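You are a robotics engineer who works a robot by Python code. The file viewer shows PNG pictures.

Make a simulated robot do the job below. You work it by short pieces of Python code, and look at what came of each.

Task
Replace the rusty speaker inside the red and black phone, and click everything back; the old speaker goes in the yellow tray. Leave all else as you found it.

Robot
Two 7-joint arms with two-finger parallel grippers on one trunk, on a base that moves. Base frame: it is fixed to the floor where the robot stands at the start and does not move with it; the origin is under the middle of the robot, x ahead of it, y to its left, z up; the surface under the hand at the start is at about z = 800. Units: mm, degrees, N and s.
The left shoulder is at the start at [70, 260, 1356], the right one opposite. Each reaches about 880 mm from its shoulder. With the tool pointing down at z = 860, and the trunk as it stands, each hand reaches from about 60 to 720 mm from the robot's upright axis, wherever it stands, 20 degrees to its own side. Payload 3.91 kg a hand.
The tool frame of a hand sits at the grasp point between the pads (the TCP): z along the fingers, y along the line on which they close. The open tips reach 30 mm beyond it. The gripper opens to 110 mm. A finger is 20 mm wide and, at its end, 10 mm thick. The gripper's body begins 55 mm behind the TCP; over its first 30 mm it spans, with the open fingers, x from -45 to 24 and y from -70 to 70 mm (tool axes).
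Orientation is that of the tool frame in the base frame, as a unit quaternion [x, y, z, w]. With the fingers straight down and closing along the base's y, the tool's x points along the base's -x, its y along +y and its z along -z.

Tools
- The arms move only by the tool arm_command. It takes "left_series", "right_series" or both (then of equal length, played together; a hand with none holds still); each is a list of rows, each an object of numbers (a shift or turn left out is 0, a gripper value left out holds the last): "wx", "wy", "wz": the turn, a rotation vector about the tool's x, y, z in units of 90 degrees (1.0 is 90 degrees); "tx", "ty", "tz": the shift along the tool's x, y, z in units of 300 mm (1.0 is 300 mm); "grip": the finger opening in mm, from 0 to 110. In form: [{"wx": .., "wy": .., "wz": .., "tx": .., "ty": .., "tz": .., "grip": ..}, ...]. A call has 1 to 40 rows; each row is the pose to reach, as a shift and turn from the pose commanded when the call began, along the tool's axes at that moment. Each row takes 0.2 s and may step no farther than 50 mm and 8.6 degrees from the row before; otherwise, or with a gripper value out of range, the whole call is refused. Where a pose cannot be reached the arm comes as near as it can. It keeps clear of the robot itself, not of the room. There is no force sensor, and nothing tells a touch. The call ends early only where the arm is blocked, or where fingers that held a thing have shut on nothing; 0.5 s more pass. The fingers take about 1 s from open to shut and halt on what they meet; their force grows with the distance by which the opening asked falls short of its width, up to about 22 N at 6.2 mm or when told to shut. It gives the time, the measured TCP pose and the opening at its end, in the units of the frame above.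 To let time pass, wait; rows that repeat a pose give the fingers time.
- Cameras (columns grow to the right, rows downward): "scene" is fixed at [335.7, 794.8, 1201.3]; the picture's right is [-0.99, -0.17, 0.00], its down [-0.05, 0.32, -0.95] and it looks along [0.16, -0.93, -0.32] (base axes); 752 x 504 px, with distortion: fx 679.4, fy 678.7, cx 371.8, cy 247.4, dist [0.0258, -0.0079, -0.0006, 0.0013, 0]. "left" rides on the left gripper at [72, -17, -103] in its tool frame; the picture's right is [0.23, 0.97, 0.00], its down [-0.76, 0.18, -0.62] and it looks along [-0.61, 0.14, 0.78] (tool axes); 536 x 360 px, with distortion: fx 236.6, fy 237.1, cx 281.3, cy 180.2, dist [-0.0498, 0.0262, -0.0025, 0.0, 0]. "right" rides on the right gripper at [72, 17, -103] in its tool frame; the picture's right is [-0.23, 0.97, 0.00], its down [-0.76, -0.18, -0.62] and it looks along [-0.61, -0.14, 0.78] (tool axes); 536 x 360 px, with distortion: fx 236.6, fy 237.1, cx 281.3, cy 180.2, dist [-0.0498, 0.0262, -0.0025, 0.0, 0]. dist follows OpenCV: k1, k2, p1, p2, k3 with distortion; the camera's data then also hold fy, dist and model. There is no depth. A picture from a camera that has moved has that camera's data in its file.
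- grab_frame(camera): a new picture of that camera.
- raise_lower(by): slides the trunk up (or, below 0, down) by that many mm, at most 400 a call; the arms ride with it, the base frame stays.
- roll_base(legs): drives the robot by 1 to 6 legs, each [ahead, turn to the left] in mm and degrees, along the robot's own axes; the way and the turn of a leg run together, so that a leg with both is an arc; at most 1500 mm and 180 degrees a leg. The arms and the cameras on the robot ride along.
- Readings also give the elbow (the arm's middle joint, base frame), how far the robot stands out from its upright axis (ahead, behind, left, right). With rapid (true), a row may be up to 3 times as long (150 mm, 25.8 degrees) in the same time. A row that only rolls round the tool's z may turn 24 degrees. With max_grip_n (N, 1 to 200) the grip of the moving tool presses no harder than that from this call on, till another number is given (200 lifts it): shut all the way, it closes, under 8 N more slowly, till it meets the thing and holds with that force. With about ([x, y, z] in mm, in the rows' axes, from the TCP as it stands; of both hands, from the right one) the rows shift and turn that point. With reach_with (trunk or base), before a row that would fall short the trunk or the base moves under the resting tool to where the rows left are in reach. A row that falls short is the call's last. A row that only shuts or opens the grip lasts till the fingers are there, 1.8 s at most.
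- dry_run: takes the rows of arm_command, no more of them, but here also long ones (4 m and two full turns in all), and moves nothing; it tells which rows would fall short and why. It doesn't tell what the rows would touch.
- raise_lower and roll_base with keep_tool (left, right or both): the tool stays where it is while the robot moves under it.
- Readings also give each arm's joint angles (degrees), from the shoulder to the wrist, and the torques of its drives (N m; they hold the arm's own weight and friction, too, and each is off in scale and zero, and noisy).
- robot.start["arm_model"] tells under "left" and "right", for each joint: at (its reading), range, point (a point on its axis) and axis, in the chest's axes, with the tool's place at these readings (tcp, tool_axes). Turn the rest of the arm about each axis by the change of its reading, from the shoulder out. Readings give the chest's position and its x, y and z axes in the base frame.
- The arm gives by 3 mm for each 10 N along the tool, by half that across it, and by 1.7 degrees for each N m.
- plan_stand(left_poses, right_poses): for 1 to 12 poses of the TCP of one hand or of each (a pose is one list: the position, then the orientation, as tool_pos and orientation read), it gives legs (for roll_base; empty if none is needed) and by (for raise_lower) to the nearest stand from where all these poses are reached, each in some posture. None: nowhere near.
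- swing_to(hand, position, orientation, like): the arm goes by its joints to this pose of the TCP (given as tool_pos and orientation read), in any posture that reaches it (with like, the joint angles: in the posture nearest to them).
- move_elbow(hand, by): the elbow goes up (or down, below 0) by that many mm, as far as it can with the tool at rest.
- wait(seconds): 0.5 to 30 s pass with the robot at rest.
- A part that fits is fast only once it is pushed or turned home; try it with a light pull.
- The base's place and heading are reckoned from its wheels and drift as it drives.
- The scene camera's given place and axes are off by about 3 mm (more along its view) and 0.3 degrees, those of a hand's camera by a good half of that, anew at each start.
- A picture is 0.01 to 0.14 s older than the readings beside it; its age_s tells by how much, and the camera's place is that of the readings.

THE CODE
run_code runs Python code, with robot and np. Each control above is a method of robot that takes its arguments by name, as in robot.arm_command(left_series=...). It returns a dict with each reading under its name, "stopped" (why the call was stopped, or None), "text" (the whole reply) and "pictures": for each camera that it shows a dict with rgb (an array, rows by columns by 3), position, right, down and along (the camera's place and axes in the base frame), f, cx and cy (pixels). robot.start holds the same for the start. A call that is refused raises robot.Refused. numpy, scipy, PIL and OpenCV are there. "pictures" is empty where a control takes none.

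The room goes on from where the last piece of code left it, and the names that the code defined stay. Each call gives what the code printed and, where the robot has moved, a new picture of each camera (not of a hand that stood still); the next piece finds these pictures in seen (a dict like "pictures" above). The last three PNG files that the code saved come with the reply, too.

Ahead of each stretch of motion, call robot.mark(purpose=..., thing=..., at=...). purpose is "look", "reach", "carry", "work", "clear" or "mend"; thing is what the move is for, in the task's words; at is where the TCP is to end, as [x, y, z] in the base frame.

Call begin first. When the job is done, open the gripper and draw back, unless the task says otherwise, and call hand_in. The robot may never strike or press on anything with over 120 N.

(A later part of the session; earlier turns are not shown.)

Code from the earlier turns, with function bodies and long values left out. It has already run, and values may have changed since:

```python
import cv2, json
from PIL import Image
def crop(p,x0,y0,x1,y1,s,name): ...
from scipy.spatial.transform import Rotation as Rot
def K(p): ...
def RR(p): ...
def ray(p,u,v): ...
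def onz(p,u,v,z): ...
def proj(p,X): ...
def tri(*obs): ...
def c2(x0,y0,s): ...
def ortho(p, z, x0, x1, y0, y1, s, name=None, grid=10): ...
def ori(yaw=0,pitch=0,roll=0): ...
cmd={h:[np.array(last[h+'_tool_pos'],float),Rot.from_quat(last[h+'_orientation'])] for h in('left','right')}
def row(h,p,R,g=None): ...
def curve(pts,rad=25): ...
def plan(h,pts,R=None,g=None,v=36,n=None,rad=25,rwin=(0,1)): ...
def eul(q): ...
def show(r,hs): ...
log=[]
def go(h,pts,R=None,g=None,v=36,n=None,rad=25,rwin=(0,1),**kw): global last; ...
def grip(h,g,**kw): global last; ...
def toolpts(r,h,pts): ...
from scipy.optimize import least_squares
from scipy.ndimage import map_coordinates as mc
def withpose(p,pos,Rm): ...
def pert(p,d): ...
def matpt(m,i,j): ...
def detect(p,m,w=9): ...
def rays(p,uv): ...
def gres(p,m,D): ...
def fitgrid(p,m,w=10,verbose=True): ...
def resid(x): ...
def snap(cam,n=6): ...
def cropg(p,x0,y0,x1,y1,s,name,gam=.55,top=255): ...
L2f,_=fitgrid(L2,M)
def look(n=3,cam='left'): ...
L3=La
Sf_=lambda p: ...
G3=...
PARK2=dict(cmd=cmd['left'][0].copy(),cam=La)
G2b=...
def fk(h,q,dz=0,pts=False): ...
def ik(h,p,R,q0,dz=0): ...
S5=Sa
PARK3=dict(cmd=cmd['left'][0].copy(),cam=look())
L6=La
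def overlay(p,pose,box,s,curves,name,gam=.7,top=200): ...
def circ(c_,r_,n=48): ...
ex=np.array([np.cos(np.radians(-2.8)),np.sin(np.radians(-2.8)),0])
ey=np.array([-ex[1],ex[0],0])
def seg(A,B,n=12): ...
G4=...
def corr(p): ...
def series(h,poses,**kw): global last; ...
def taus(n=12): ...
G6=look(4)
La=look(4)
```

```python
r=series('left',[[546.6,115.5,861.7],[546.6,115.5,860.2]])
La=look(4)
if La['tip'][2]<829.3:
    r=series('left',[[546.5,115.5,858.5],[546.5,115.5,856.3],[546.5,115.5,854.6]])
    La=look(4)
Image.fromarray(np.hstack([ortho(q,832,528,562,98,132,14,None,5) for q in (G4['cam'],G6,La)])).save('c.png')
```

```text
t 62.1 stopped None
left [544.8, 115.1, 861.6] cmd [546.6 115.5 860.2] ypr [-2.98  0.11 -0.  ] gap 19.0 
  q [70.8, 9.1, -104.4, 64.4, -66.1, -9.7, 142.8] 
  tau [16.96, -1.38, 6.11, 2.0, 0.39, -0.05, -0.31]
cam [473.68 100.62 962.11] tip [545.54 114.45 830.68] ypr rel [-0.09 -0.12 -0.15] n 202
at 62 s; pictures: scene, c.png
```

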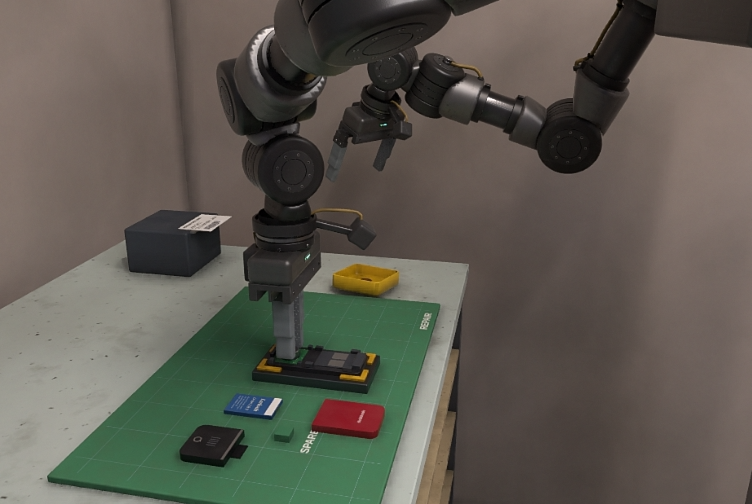

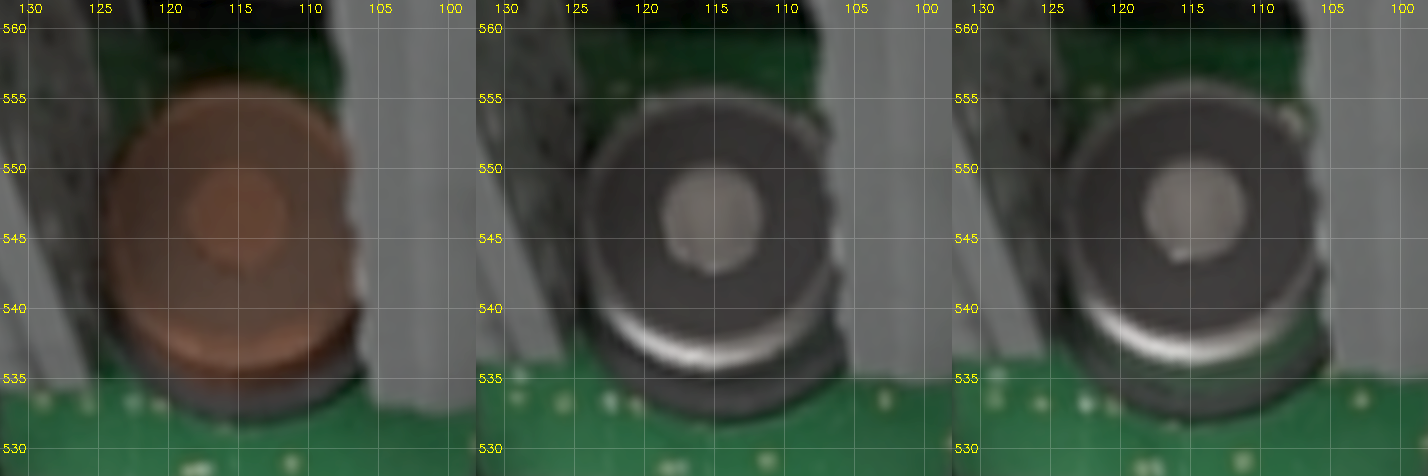

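```python
r=series('left',[[546.9,116.0,861.2],[546.9,116.0,860.2]])
La=look(4)
if La['tip'][2]<829.6:
    r=series('left',[[546.7,115.8,858.5],[546.7,115.8,856.3],[546.7,115.8,854.6]])
    La=look(4)
Image.fromarray(np.hstack([ortho(q,832,528,562,98,132,14,None,5) for q in (G4['cam'],G6,La)])).save('c.png')
```

```text
t 62.5 stopped None
left [545.0, 115.1, 861.6] cmd [546.9 116.  860.2] ypr [-2.98 -0.01 -0.23] gap 19.0 
  q [70.8, 9.1, -104.3, 64.5, -66.2, -9.7, 142.7] 
  tau [18.62, 0.55, 6.14, 1.54, 0.21, -0.33, -0.26]
cam [473.89 100.72 962.21] tip [545.61 114.43 830.7 ] ypr rel [-0.14 -0.05 -0.18] n 203
at 63 s; pictures: scene, c.png
```

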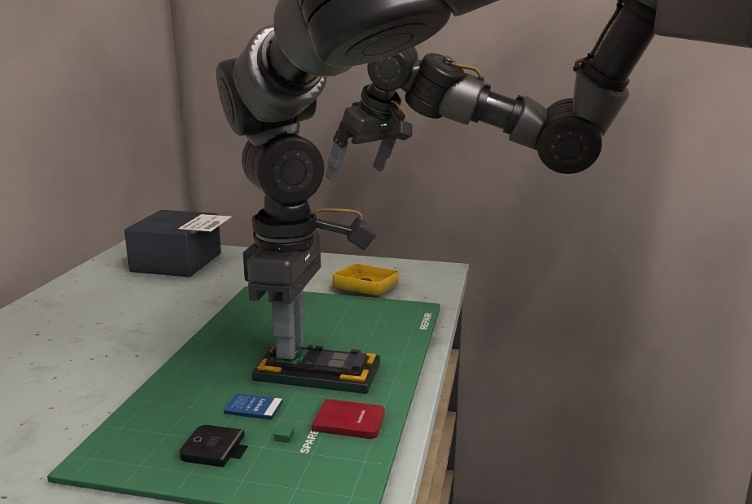

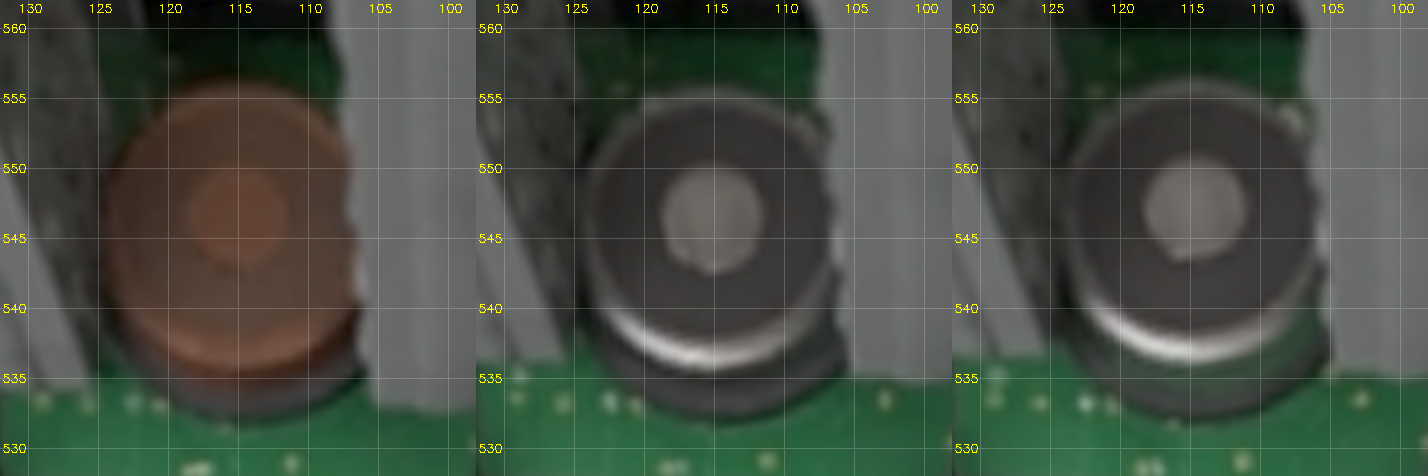

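```python
r=series('left',[[546.7,115.8,862.2]])
La=look(4)
if np.hypot(*(La['tip'][:2]-[546.1,115.05]))<.45:
    r=series('left',[[546.7,115.7,861.2],[546.7,115.7,860.2]])
    La=look(4)
    if La['tip'][2]<829.6:
        r=series('left',[[546.6,115.7,858.5],[546.6,115.7,856.3],[546.6,115.7,854.6]])
        La=look(4)
Image.fromarray(np.hstack([ortho(q,832,528,562,98,132,14,None,5) for q in (G4['cam'],G6,La)])).save('c.png')
```

```text
t 63.2 stopped None
left [545.7, 116.4, 860.8] cmd [546.7 115.8 862.2] ypr [-2.86 -0.12 -0.11] gap 19.0 
  q [70.9, 9.2, -104.3, 64.5, -66.2, -9.8, 142.8] 
  tau [19.61, -1.34, 6.98, 1.97, 0.01, -0.04, -0.31]
cam [474.24 101.12 962.22] tip [546.05 115.04 830.78] ypr rel [-0.08 -0.1  -0.12] n 204
t 64.0 stopped None
left [546.6, 116.2, 858.3] cmd [546.7 115.7 860.2] ypr [-2.86 -0.12 -0.11] gap 19.0 
  q [70.7, 9.0, -104.4, 64.0, -66.0, -9.7, 142.4] 
  tau [19.04, -0.91, 6.6, 2.63, 0.16, -0.17, -0.26]
cam [474.82 100.97 960.31] tip [546.62 114.9  828.86] ypr rel [-0.07 -0.1  -0.12] n 198
t 64.8 stopped None
left [546.4, 116.0, 857.9] cmd [546.6 115.7 854.6] ypr [-2.98 -0.11  0.  ] gap 19.0 
  q [70.6, 8.9, -104.4, 63.8, -65.9, -9.9, 142.3] 
  tau [13.66, -1.64, 4.82, 2.21, 0.52, 0.18, -0.31]
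cam [474.21 100.65 959.8 ] tip [546.5  114.76 828.64] ypr rel [-0.05 -0.32 -0.05] n 199
at 65 s; pictures: scene, c.png
```

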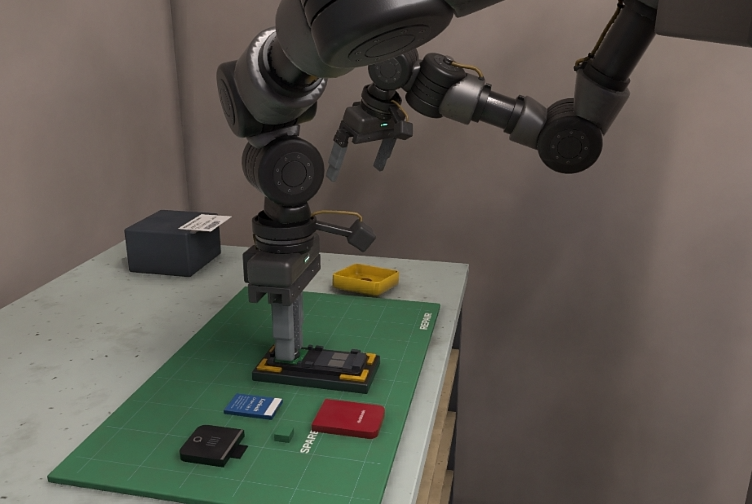

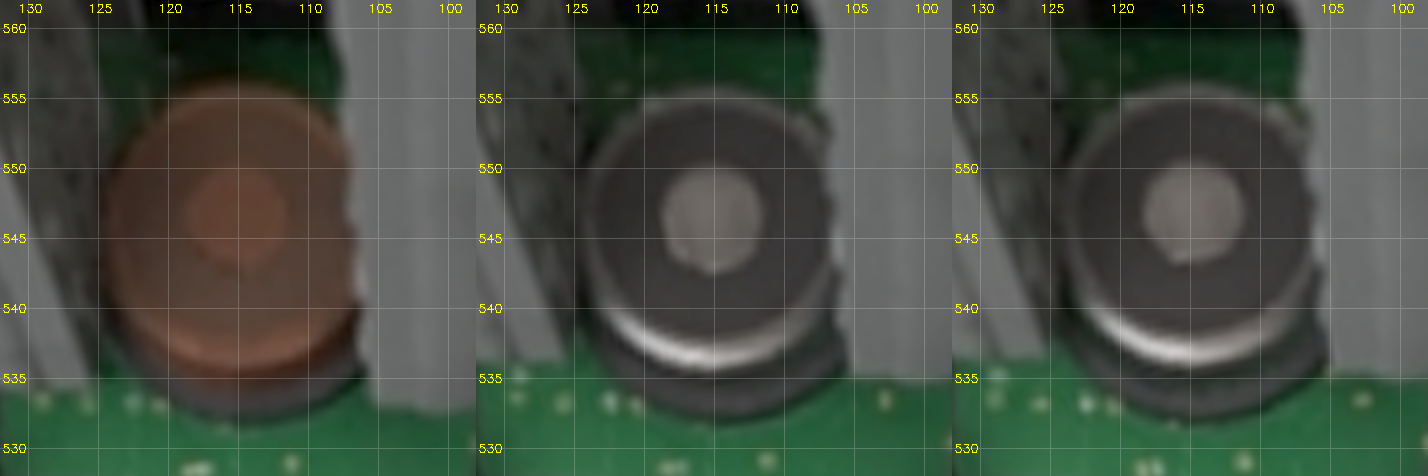

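```python
robot.mark(purpose='clear',thing='new speaker',at=[546.5,115.7,859.3])
r=series('left',[[546.5,115.7,857.5],[546.5,115.7,859.3]])
grip('left',27)
L9=look(6)
Image.fromarray(np.hstack([ortho(q,832,528,562,98,132,14,None,5) for q in (L6,G4['cam'],L9)])).save('c.png')
robot.mark(purpose='reach',thing='black cap',at=[578,275,840.2])
rl,el=plan('left',[[546.5,115.7,893],[578,275,888],[578,275,840.2]],n=12,rad=22)
for i in range(3,12): rl[i]['grip']=62.
r=robot.arm_command(left_series=rl); last=r; cmd['left']=el; show(r,['left'])
La=look(4);Sa=snap('scene',8); S9=Sa
Image.fromarray(np.vstack([cropg(q,255,335,335,375,14,None,.7,160) for q in (S5,Sa)])).save('a.png')
Image.fromarray(np.hstack([cropg(q,215,70,355,200,5,None,.7,200) for q in (PARK3['cam'],La)])).save('b.png')
```

```text
t 65.5 stopped None
left [544.9, 115.7, 858.9] cmd [546.5 115.7 859.3] ypr [-2.98 -0.12 -0.11] gap 19.0 
  q [70.6, 9.1, -104.2, 64.2, -66.1, -10.0, 142.5] 
  tau [18.44, -1.14, 6.62, 2.24, -0.02, 0.07, -0.28]
t 66.3 stopped None
left [544.9, 115.7, 858.7] cmd [546.5 115.7 859.3] ypr [-2.86  0.    0.  ] gap 26.6 
  q [70.5, 9.0, -104.2, 64.1, -66.1, -10.0, 142.5] 
  tau [19.19, -1.17, 6.78, 2.32, 0.11, -0.07, -0.28]
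cam [473.87 100.64 959.67] tip [545.73 114.58 828.25] ypr rel [-0.08 -0.12 -0.11] n 200
t 69.1 stopped None
left [577.4, 275.3, 839.4] cmd [578.  275.  840.2] ypr [-2.98 -0.12 -0.11] gap 61.9 
  q [69.7, 23.0, -105.7, 57.9, -60.1, -3.8, 123.5] 
  tau [19.18, 1.41, 5.99, 1.78, 0.16, -0.06, -0.3]
cam [505.67 260.79 939.88] tip [577.46 274.73 808.43] ypr rel [-0.1  -0.09 -0.1 ] n 94
at 69 s; pictures: scene, left, c.png, a.png, b.png
```

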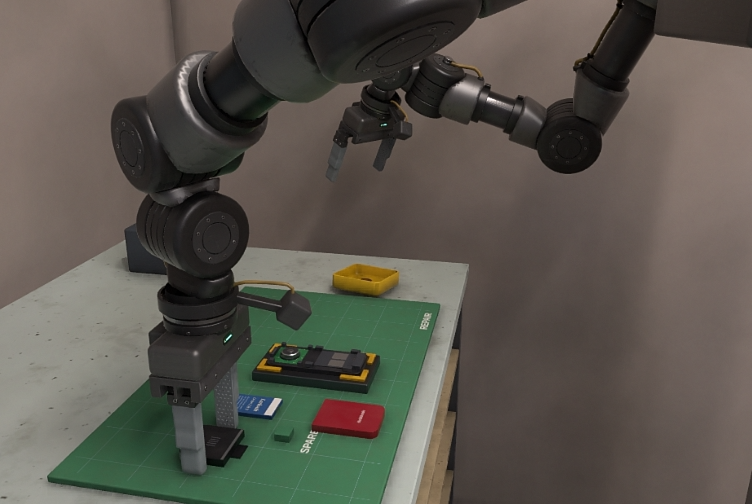

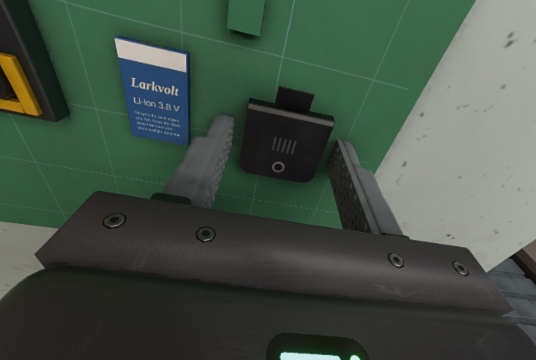

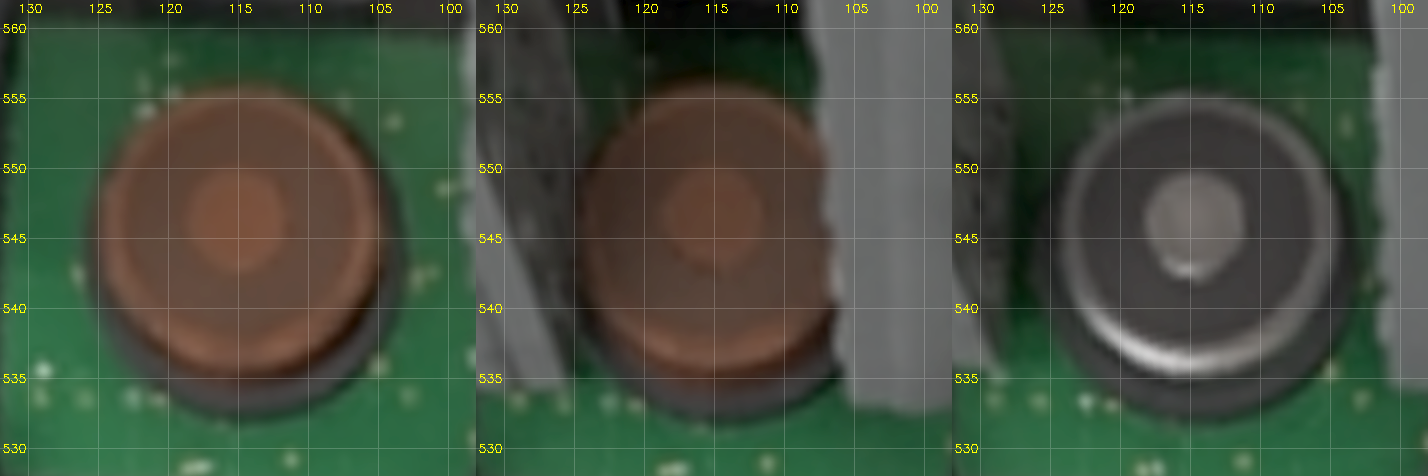

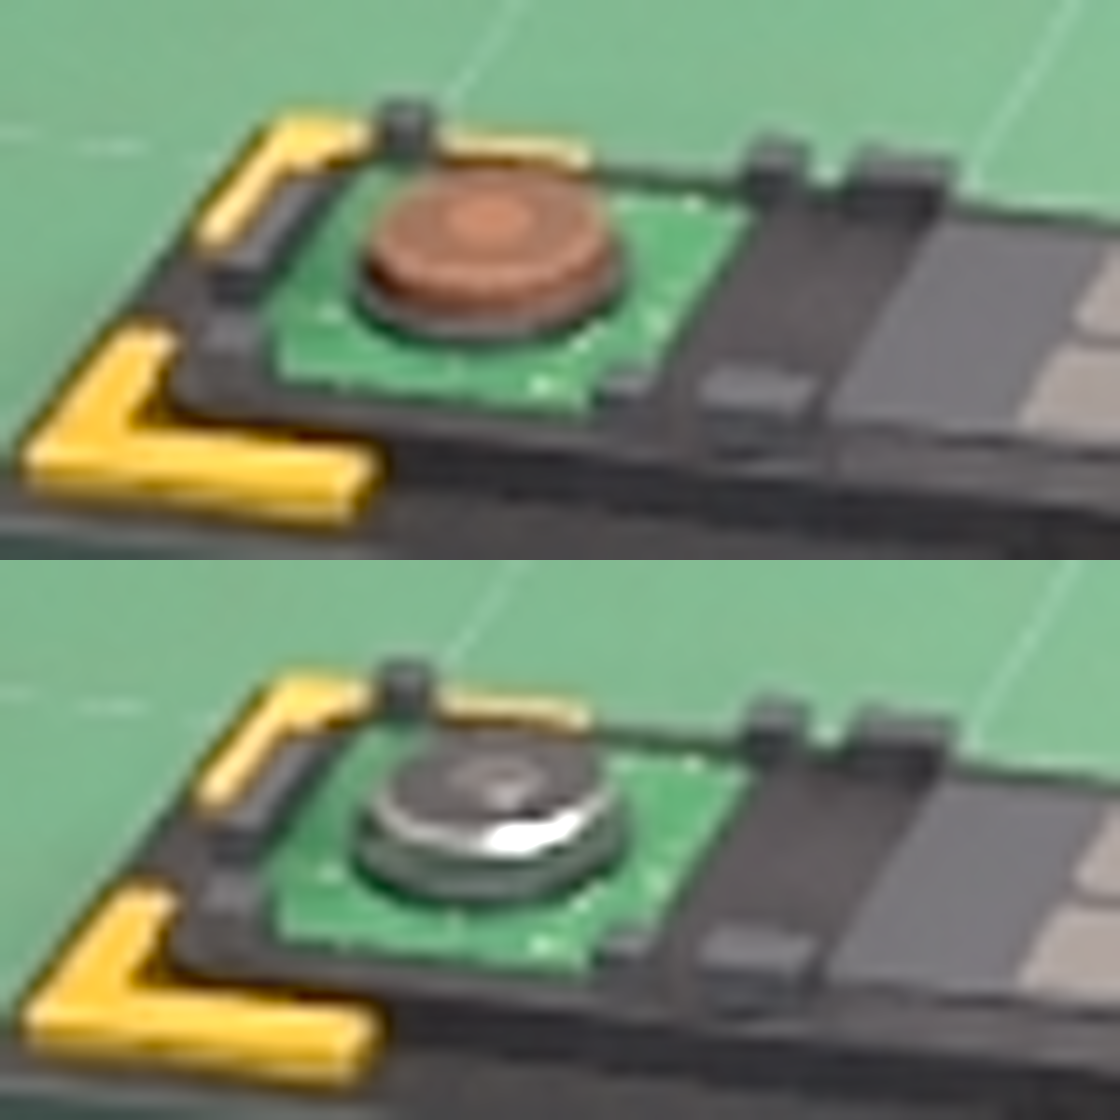

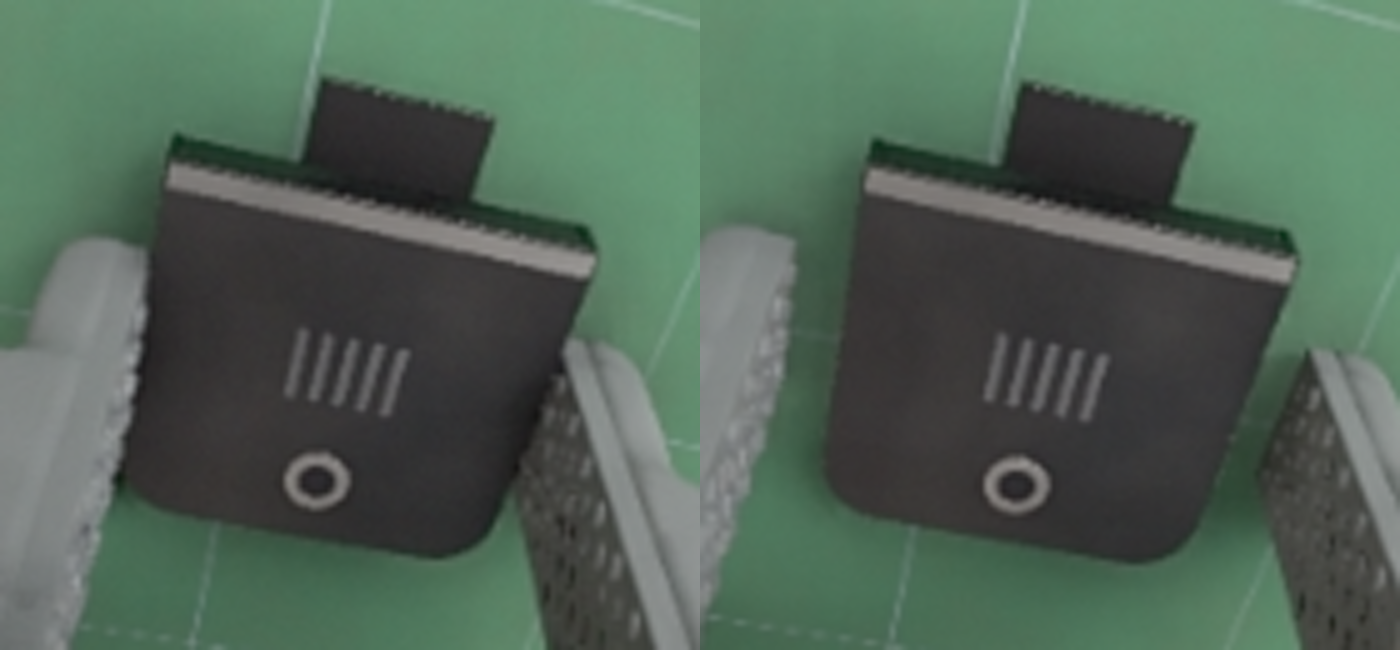

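```python
def hp(p,ch=None):
    im=p.get('rgbf',p['rgb']).astype(np.float32)
    g_=im.mean(2) if ch is None else ch(im)
    return cv2.GaussianBlur(g_,(0,0),.8)
def patch(c_,lx,ly,st=.5):
    A,B=np.meshgrid(np.arange(*lx,st),np.arange(*ly,st)); return np.array(c_)+A.reshape(-1,1)*ex+B.reshape(-1,1)*ey
def align(ref,cur,patches,c_,d0,tilt=1.,chs=None,fixz=False):
    chs=chs or [None]*len(patches); c_=np.array(c_)
    Ia=[hp(ref,ch) for ch in chs];Ib=[hp(cur,ch) for ch in chs]
    def samp(I,p,X):
        uv=proj(p,X); v=mc(I,[uv[:,1],uv[:,0]],order=1,mode='nearest'); return (v-v.mean())/v.std()
    T=[samp(I,ref,X) for I,X in zip(Ia,patches)]
    def f(d):
        Rm=Rot.from_euler('ZYX',d[3:],degrees=True)
        return np.concatenate([(samp(I,cur,Rm.apply(X-c_)+c_+d[:3])-t_)/np.sqrt(len(X))*30 for I,X,t_ in zip(Ib,patches,T)]+[d[4:]/tilt,[(d[2]-d0[2])*(100 if fixz else 0)]])
    s=least_squares(f,np.r_[d0,0,0,0]+1e-3,diff_step=None,jac=lambda d:np.array([(f(d+e*.05)-f(d-e*.05))/.1 for e in np.eye(6)]).T)
    print('offset from seat',s.x[:3],'ypr',s.x[3:],'rms',round(np.linalg.norm(s.fun)/30/np.sqrt(len(patches)),3)); return s.x
CC=[546,115,834.5]
capP=[patch(CC,(-23.6,-17),(-23,23)),patch(CC,(-8,5),(-9,9)),patch(CC,(8,20),(-6,6))]
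r=series('left',[[578,275,841.0]])
grip('left',0)
G7=look(4)
robot.mark(purpose='carry',thing='black cap onto the phone',at=[546.5,115.8,858.7])
r=go('left',[[578,275,888],[546.3,115.8,890],[546.3,115.8,866.5]],rad=20,v=32)
La=look(6); Sa=snap('scene',3)
d=align(L3,La,capP,CC,La['tip']-G2b['cam']['tip'])
d=align(G2b['cam'],La,capP,CC,La['tip']-G2b['cam']['tip'])
print('tip diff',La['tip']-G2b['cam']['tip'])
Image.fromarray(np.hstack([cropg(q,215,70,355,200,5,None,.7,200) for q in (G2b['cam'],La)])).save('b.png')
cropg(Sa,245,315,385,400,10,'a.png',.7,160);
```

```text
t 69.8 stopped None
left [578.0, 275.5, 839.6] cmd [578. 275. 841.] ypr [-2.98 -0.12 -0.11] gap 61.9 
  q [69.8, 23.2, -105.6, 58.4, -60.2, -4.0, 123.7] 
  tau [19.72, 1.09, 6.16, 1.25, 0.01, -0.03, -0.29]
t 71.0 stopped None
left [578.0, 275.3, 839.2] cmd [578. 275. 841.] ypr [-2.98 -0.12 -0.11] gap 48.8 
  q [69.7, 23.2, -105.6, 58.3, -60.2, -4.0, 123.6] 
  tau [19.2, 1.65, 6.04, 1.55, 0.12, -0.15, -0.27]
cam [505.16 260.29 940.7 ] tip [576.97 274.32 809.26] ypr rel [-0.08 -0.1  -0.07] n 96
t 73.6 stopped None
left [544.8, 116.0, 866.1] cmd [546.3 115.8 866.5] ypr [-2.86 -0.   -0.11] gap 48.8 
  q [71.0, 9.5, -103.4, 65.4, -67.2, -10.4, 143.0] 
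  tau [19.22, -0.97, 6.83, 2.33, 0.11, -0.12, -0.28]
cam [473.66 100.95 966.38] tip [545.65 114.86 835.03] ypr rel [-0.09 -0.18 -0.12] n 224
offset from seat [ 0.07 -0.15  7.78] ypr [-0.12 -0.13 -0.23] rms 0.085
offset from seat [-0.02 -0.19  7.95] ypr [ 0.01  0.12 -0.02] rms 0.081
tip diff [-0.26 -0.17  7.9 ]
at 74 s; pictures: scene, left, b.png, a.png
```

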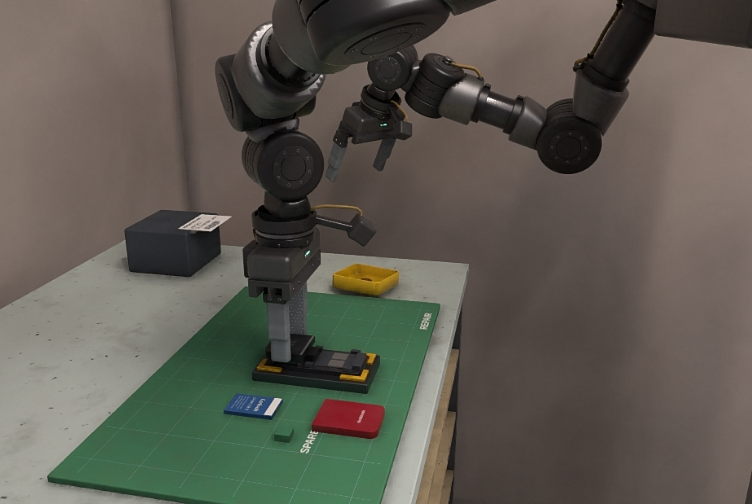

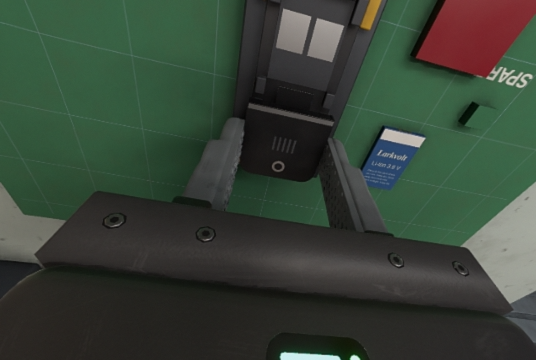

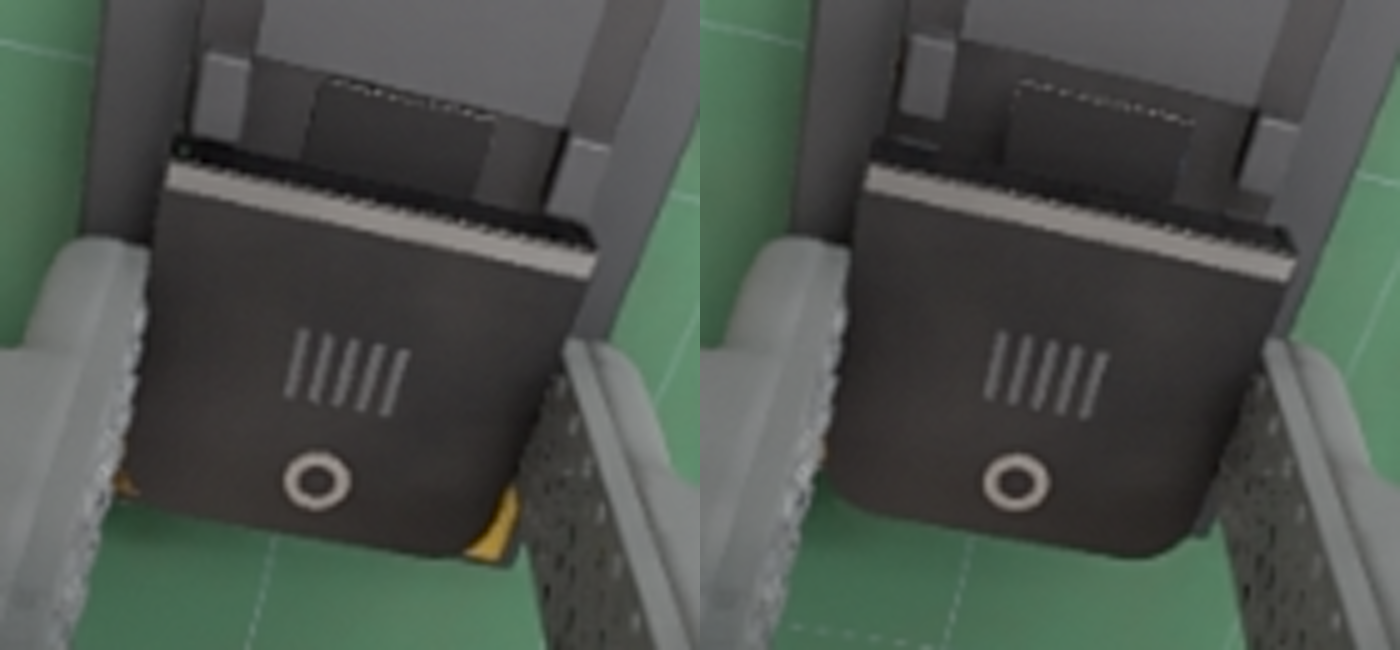

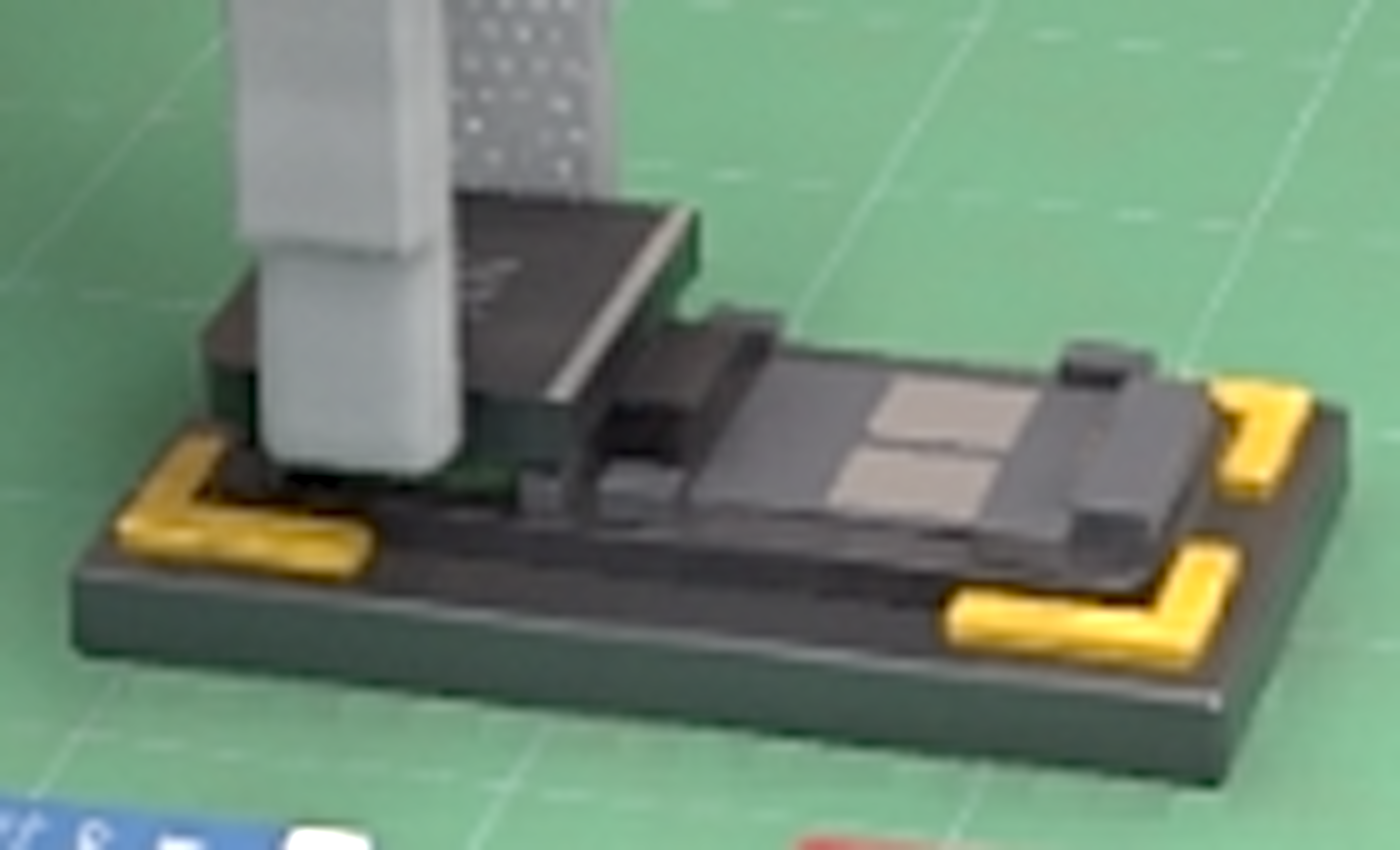

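```python
r=go('left',[546.3,115.8,860.3],n=4)
La=look(4); d=align(L3,La,capP,CC,La['tip']-G2b['cam']['tip'])
if d[2]<2.6:
    robot.mark(purpose='work',thing='black cap',at=[546.3,115.8,853.5])
    r=go('left',[546.3,115.8,853.5],n=4)
    La=look(4); d=align(L3,La,capP,CC,La['tip']-G2b['cam']['tip'])
Sa=snap('scene',3)
cropg(Sa,245,315,385,400,10,'a.png',.7,160);
```

```text
t 74.8 stopped None
left [545.8, 115.9, 859.7] cmd [546.3 115.8 860.3] ypr [-2.98 -0.   -0.11] gap 48.8 
  q [70.4, 9.3, -103.6, 64.4, -66.6, -10.3, 142.3] 
  tau [18.92, -1.08, 6.75, 2.2, 0.17, -0.22, -0.28]
cam [473.84 101.52 960.79] tip [545.71 115.39 829.37] ypr rel [-0.14 -0.12 -0.11] n 215
offset from seat [0.21 0.39 2.01] ypr [-0.17 -0.14 -0.21] rms 0.082
t 75.8 stopped None
left [545.9, 115.2, 858.7] cmd [546.3 115.8 853.5] ypr [-2.98 -0.12 -0.11] gap 48.8 
  q [70.1, 9.0, -103.6, 63.4, -66.3, -10.2, 141.7] 
  tau [14.12, -1.36, 4.68, 1.5, 0.66, -0.3, -0.25]
cam [473.58 101.17 958.54] tip [545.6 115.  827.2] ypr rel [-0.13 -0.19 -0.13] n 211
offset from seat [ 0.06  0.   -0.11] ypr [-0.15 -0.13 -0.17] rms 0.082
at 76 s; pictures: scene, left, a.png
```

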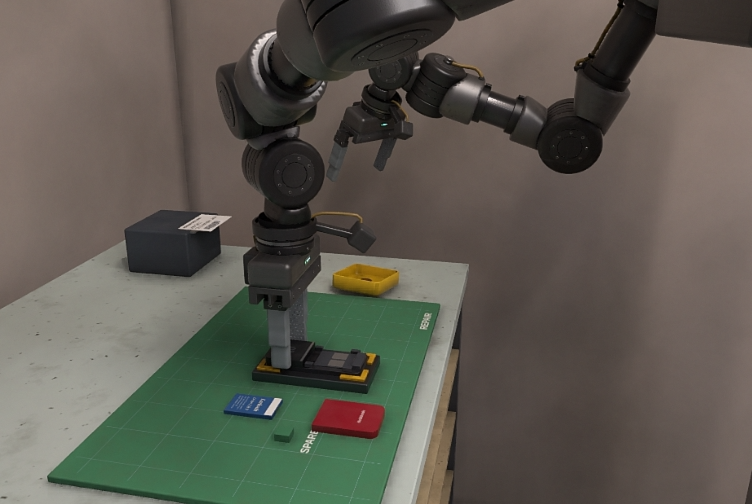

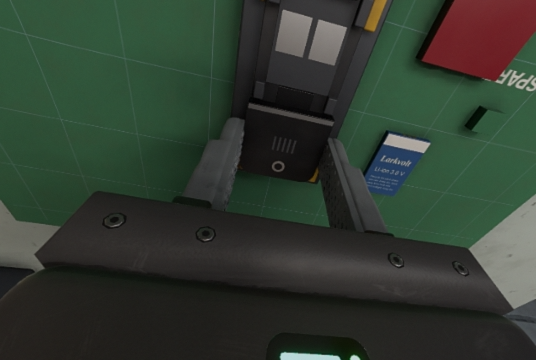

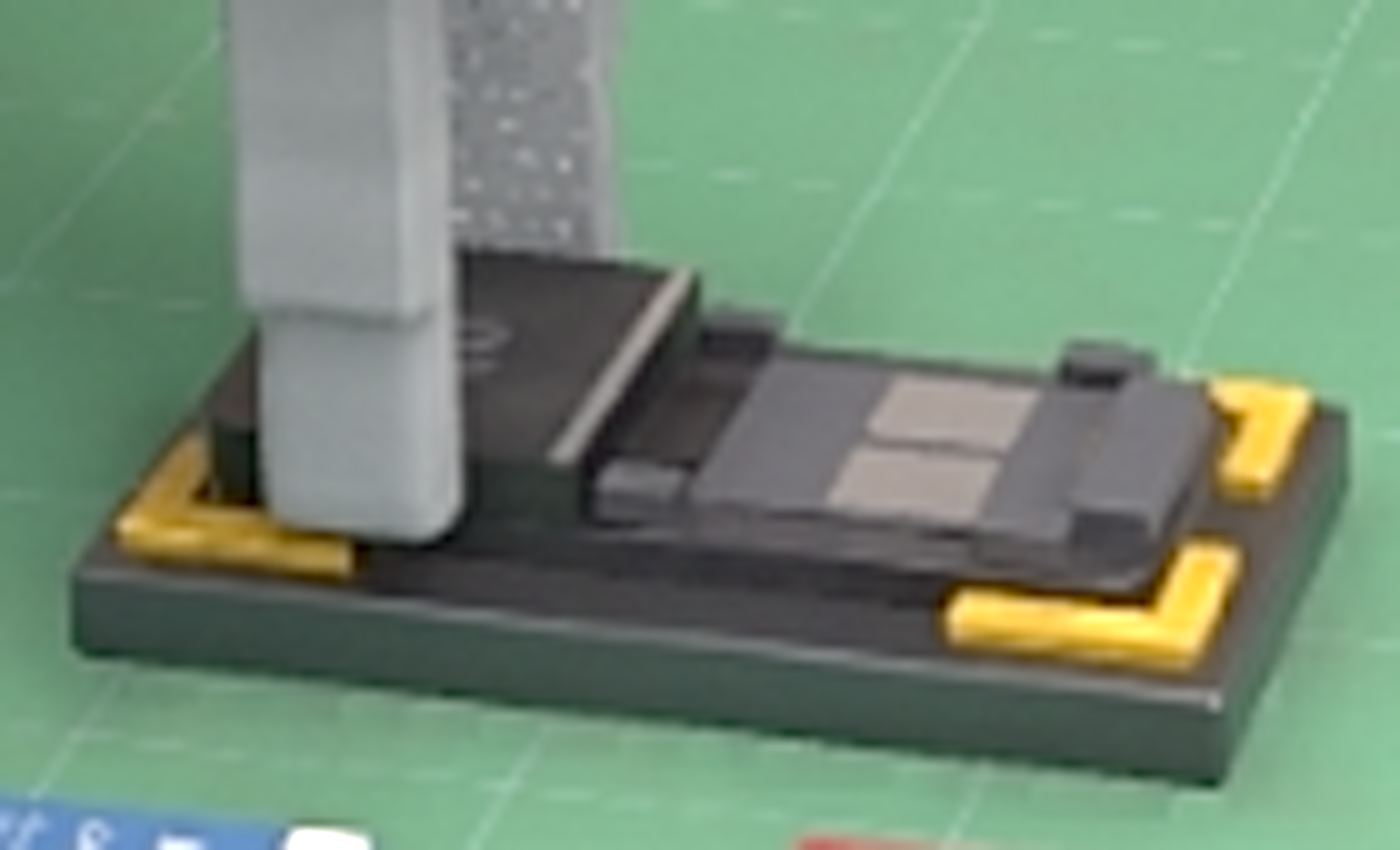

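```python
r=series('left',[[546.3,115.8,856],[546.3,115.8,858.5],[546.3,115.8,859.7]])
La=look(4); d=align(L3,La,capP,CC,La['tip']-G2b['cam']['tip'])
```

```text
t 76.6 stopped None
left [545.9, 115.2, 858.7] cmd [546.3 115.8 859.7] ypr [-2.98 -0.12 -0.11] gap 48.8 
  q [70.1, 9.3, -103.4, 64.2, -66.4, -10.6, 142.1] 
  tau [19.73, -1.0, 6.53, 2.45, -0.18, 0.1, -0.3]
cam [473.44 101.31 958.55] tip [545.59 115.02 827.26] ypr rel [-0.12 -0.24 -0.19] n 212
offset from seat [ 0.06  0.03 -0.09] ypr [-0.16 -0.24 -0.25] rms 0.083
at 77 s; pictures: scene
```

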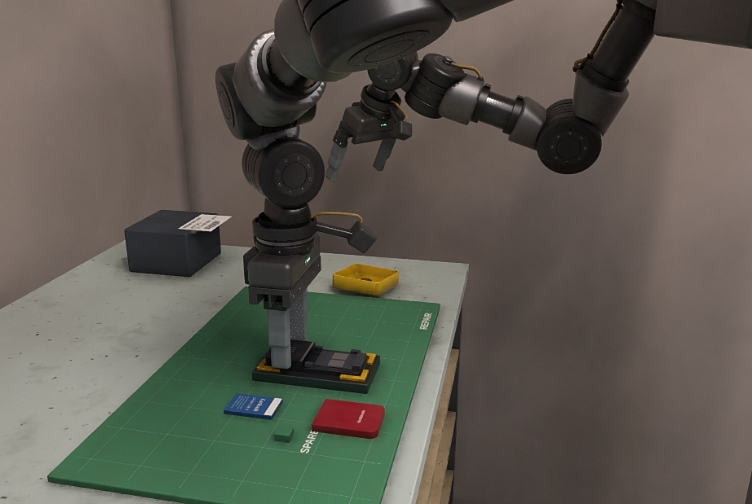

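```python
SC=[545.7,115.05,832.2]
X=patch(SC,(-10,10),(-10,10),.3); X=X[np.linalg.norm(X-SC,axis=1)<6]
red=lambda im:(im[...,0]-im[...,2])/(im.sum(2)+10)*255
align(L6,G4['cam'],[X],SC,np.zeros(3),tilt=.01,chs=[red],fixz=True)
# control: the fixed board
B=[patch([531,115.7,826.4],(-5,3),(-17,17),.4)]
align(L6,G4['cam'],B,[531,115.7,826.4],np.zeros(3),tilt=.01,fixz=True)
for r_ in log:
    if 35<r_['time_s']<39: print(r_['time_s'],r_['left_joint torques'])
```

```text
offset from seat [0.35 0.25 0.  ] ypr [ 1.6 -0.  -0. ] rms 0.135
offset from seat [-0.05 -0.08 -0.  ] ypr [-0.43 -0.   -0.  ] rms 0.221
35.7 [19.07, -1.15, 6.64, 2.36, 0.16, -0.19, -0.3]
36.5 [19.18, -0.62, 6.74, 2.22, 0.1, -0.09, -0.28]
38.0 [19.7, -0.55, 7.19, 1.98, 0.01, -0.01, -0.27]
at 77 s; pictures: none, as the robot has not moved
```

```python
robot.mark(purpose='clear',thing='black cap',at=[546.3,115.8,858.8])
rw=row('left',[546.3,115.8,858.8],cmd['left'][1],60)
r=robot.arm_command(left_series=[rw]); cmd['left'][0]=np.array([546.3,115.8,858.8]); last=r; show(r,['left'])
La=look(4); d=align(L3,La,capP,CC,np.zeros(3))
if r['left_finger_gap']>55:
    robot.mark(purpose='reach',thing='battery',at=[561,202.2,840.9])
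    rl,el=plan('left',[[546.3,115.8,888],[561,202.2,886],[561,202.2,840.9]],n=9,rad=20)
    for i in range(4,9): rl[i]['grip']=48.
    r=robot.arm_command(left_series=rl); last=r; cmd['left']=el; show(r,['left'])
    La=look(4)
    Image.fromarray(np.hstack([cropg(q,215,70,355,200,5,None,.7,200) for q in (PARK2['cam'],La)])).save('b.png')
```

```text
t 77.4 stopped None
left [545.2, 115.6, 858.6] cmd [546.3 115.8 858.8] ypr [-2.98 -0.12 -0.11] gap 59.7 
  q [70.2, 9.4, -103.4, 64.3, -66.5, -10.5, 142.0] 
  tau [19.41, -1.28, 6.71, 2.12, 0.06, -0.04, -0.27]
cam [473.63 102.39 959.58] tip [545.58 116.18 828.2 ] ypr rel [-0.13 -0.16 -0.15] n 208
offset from seat [ 0.    0.06 -0.02] ypr [-0.17  0.1  -0.28] rms 0.121
t 79.6 stopped None
left [559.6, 202.4, 840.8] cmd [561.  202.2 840.9] ypr [-2.98 -0.11  0.  ] gap 47.4 
  q [70.0, 17.4, -106.5, 63.1, -61.4, -7.3, 133.6] 
  tau [19.64, 1.09, 6.67, 2.09, 0.17, -0.19, -0.23]
cam [488.06 187.05 940.97] tip [560.12 201.09 809.68] ypr rel [-0.12 -0.2  -0.04] n 108
at 80 s; pictures: scene, left, b.png
```

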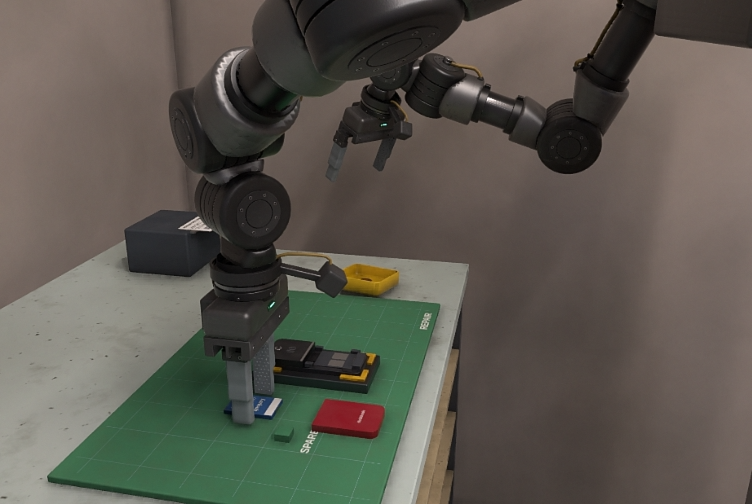

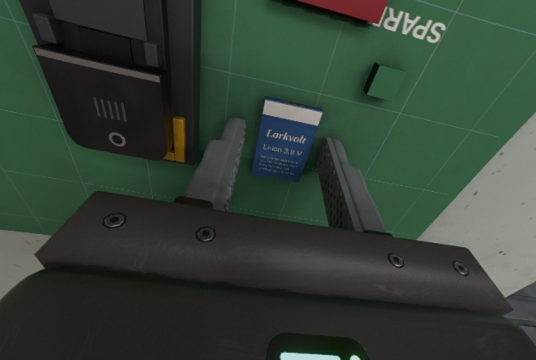

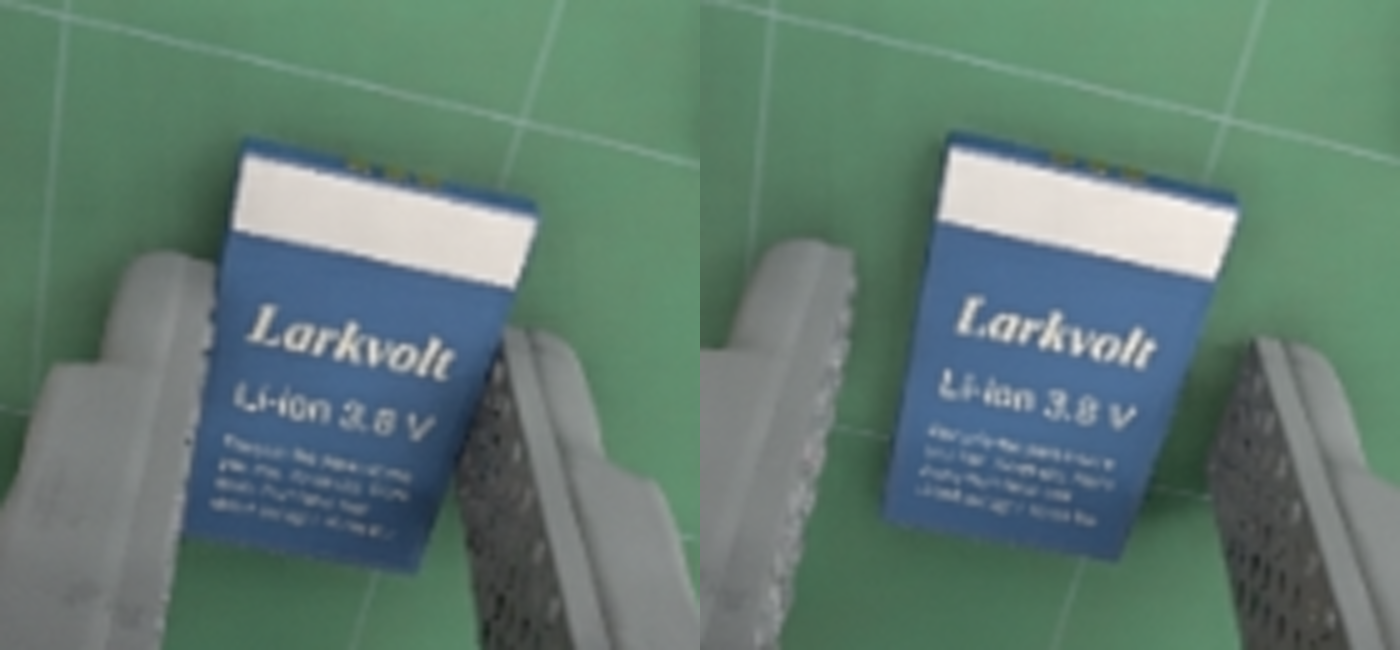

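```python
p_=[561,202.2,840.4]
r=robot.arm_command(left_series=[row('left',p_,cmd['left'][1]),row('left',p_,cmd['left'][1],0)]); cmd['left'][0]=np.array(p_); last=r; show(r,['left'])
G8=look(4)
BC=[495,117.4,832.9]
batP=[patch(BC,(-19,24),(-15,15))]
if 31<r['left_finger_gap']<35:
    robot.mark(purpose='carry',thing='battery into the phone',at=[495.7,118,860])
    r=go('left',[[561,202.2,890],[495.7,118,890],[495.7,118,869.5]],rad=20,v=30)
    La=look(6); Sa=snap('scene',3)
    TB=np.array([495,117.3,828.5])
    d=align(L3,La,batP,BC,La['tip']-TB)
    d=align(L2f,La,[patch(BC,(-25,24),(-15,15))],BC,La['tip']-TB)
    d=align(L3,G3['cam'],batP,BC,np.array([0,0,1.3]))
    Image.fromarray(np.hstack([cropg(q,215,70,355,200,5,None,.7,200) for q in (G3['cam'],La)])).save('b.png')
    cropg(Sa,245,315,385,400,10,'a.png',.7,160);
```

```text
t 80.4 stopped None
left [560.1, 202.8, 840.8] cmd [561.  202.2 840.4] ypr [-2.98 -0.11  0.  ] gap 33.0 
  q [70.0, 17.5, -106.5, 63.0, -61.4, -7.3, 133.5] 
  tau [18.9, 0.62, 6.52, 2.14, 0.21, -0.07, -0.26]
cam [488.39 187.4  940.96] tip [560.55 201.43 809.72] ypr rel [-0.13 -0.25 -0.04] n 107
t 82.6 stopped None
left [494.9, 117.4, 868.0] cmd [495.7 118.  869.5] ypr [-2.98 -0.11  0.  ] gap 33.0 
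  q [70.2, 13.8, -103.4, 80.6, -68.8, -16.1, 153.1] 
  tau [18.43, -0.13, 7.57, 3.29, 0.15, -0.18, -0.27]
cam [422.98 102.76 968.51] tip [494.95 116.69 837.16] ypr rel [-0.16 -0.16 -0.07] n 228
offset from seat [ 0.19 -0.83  7.51] ypr [-0.37  0.18 -0.53] rms 0.414
offset from seat [-0.28 -0.76  8.29] ypr [-0.32  0.11 -0.07] rms 0.198
offset from seat [ 0.29 -0.47  0.82] ypr [-0.26  0.15 -0.66] rms 0.41
at 83 s; pictures: scene, left, b.png, a.png
```

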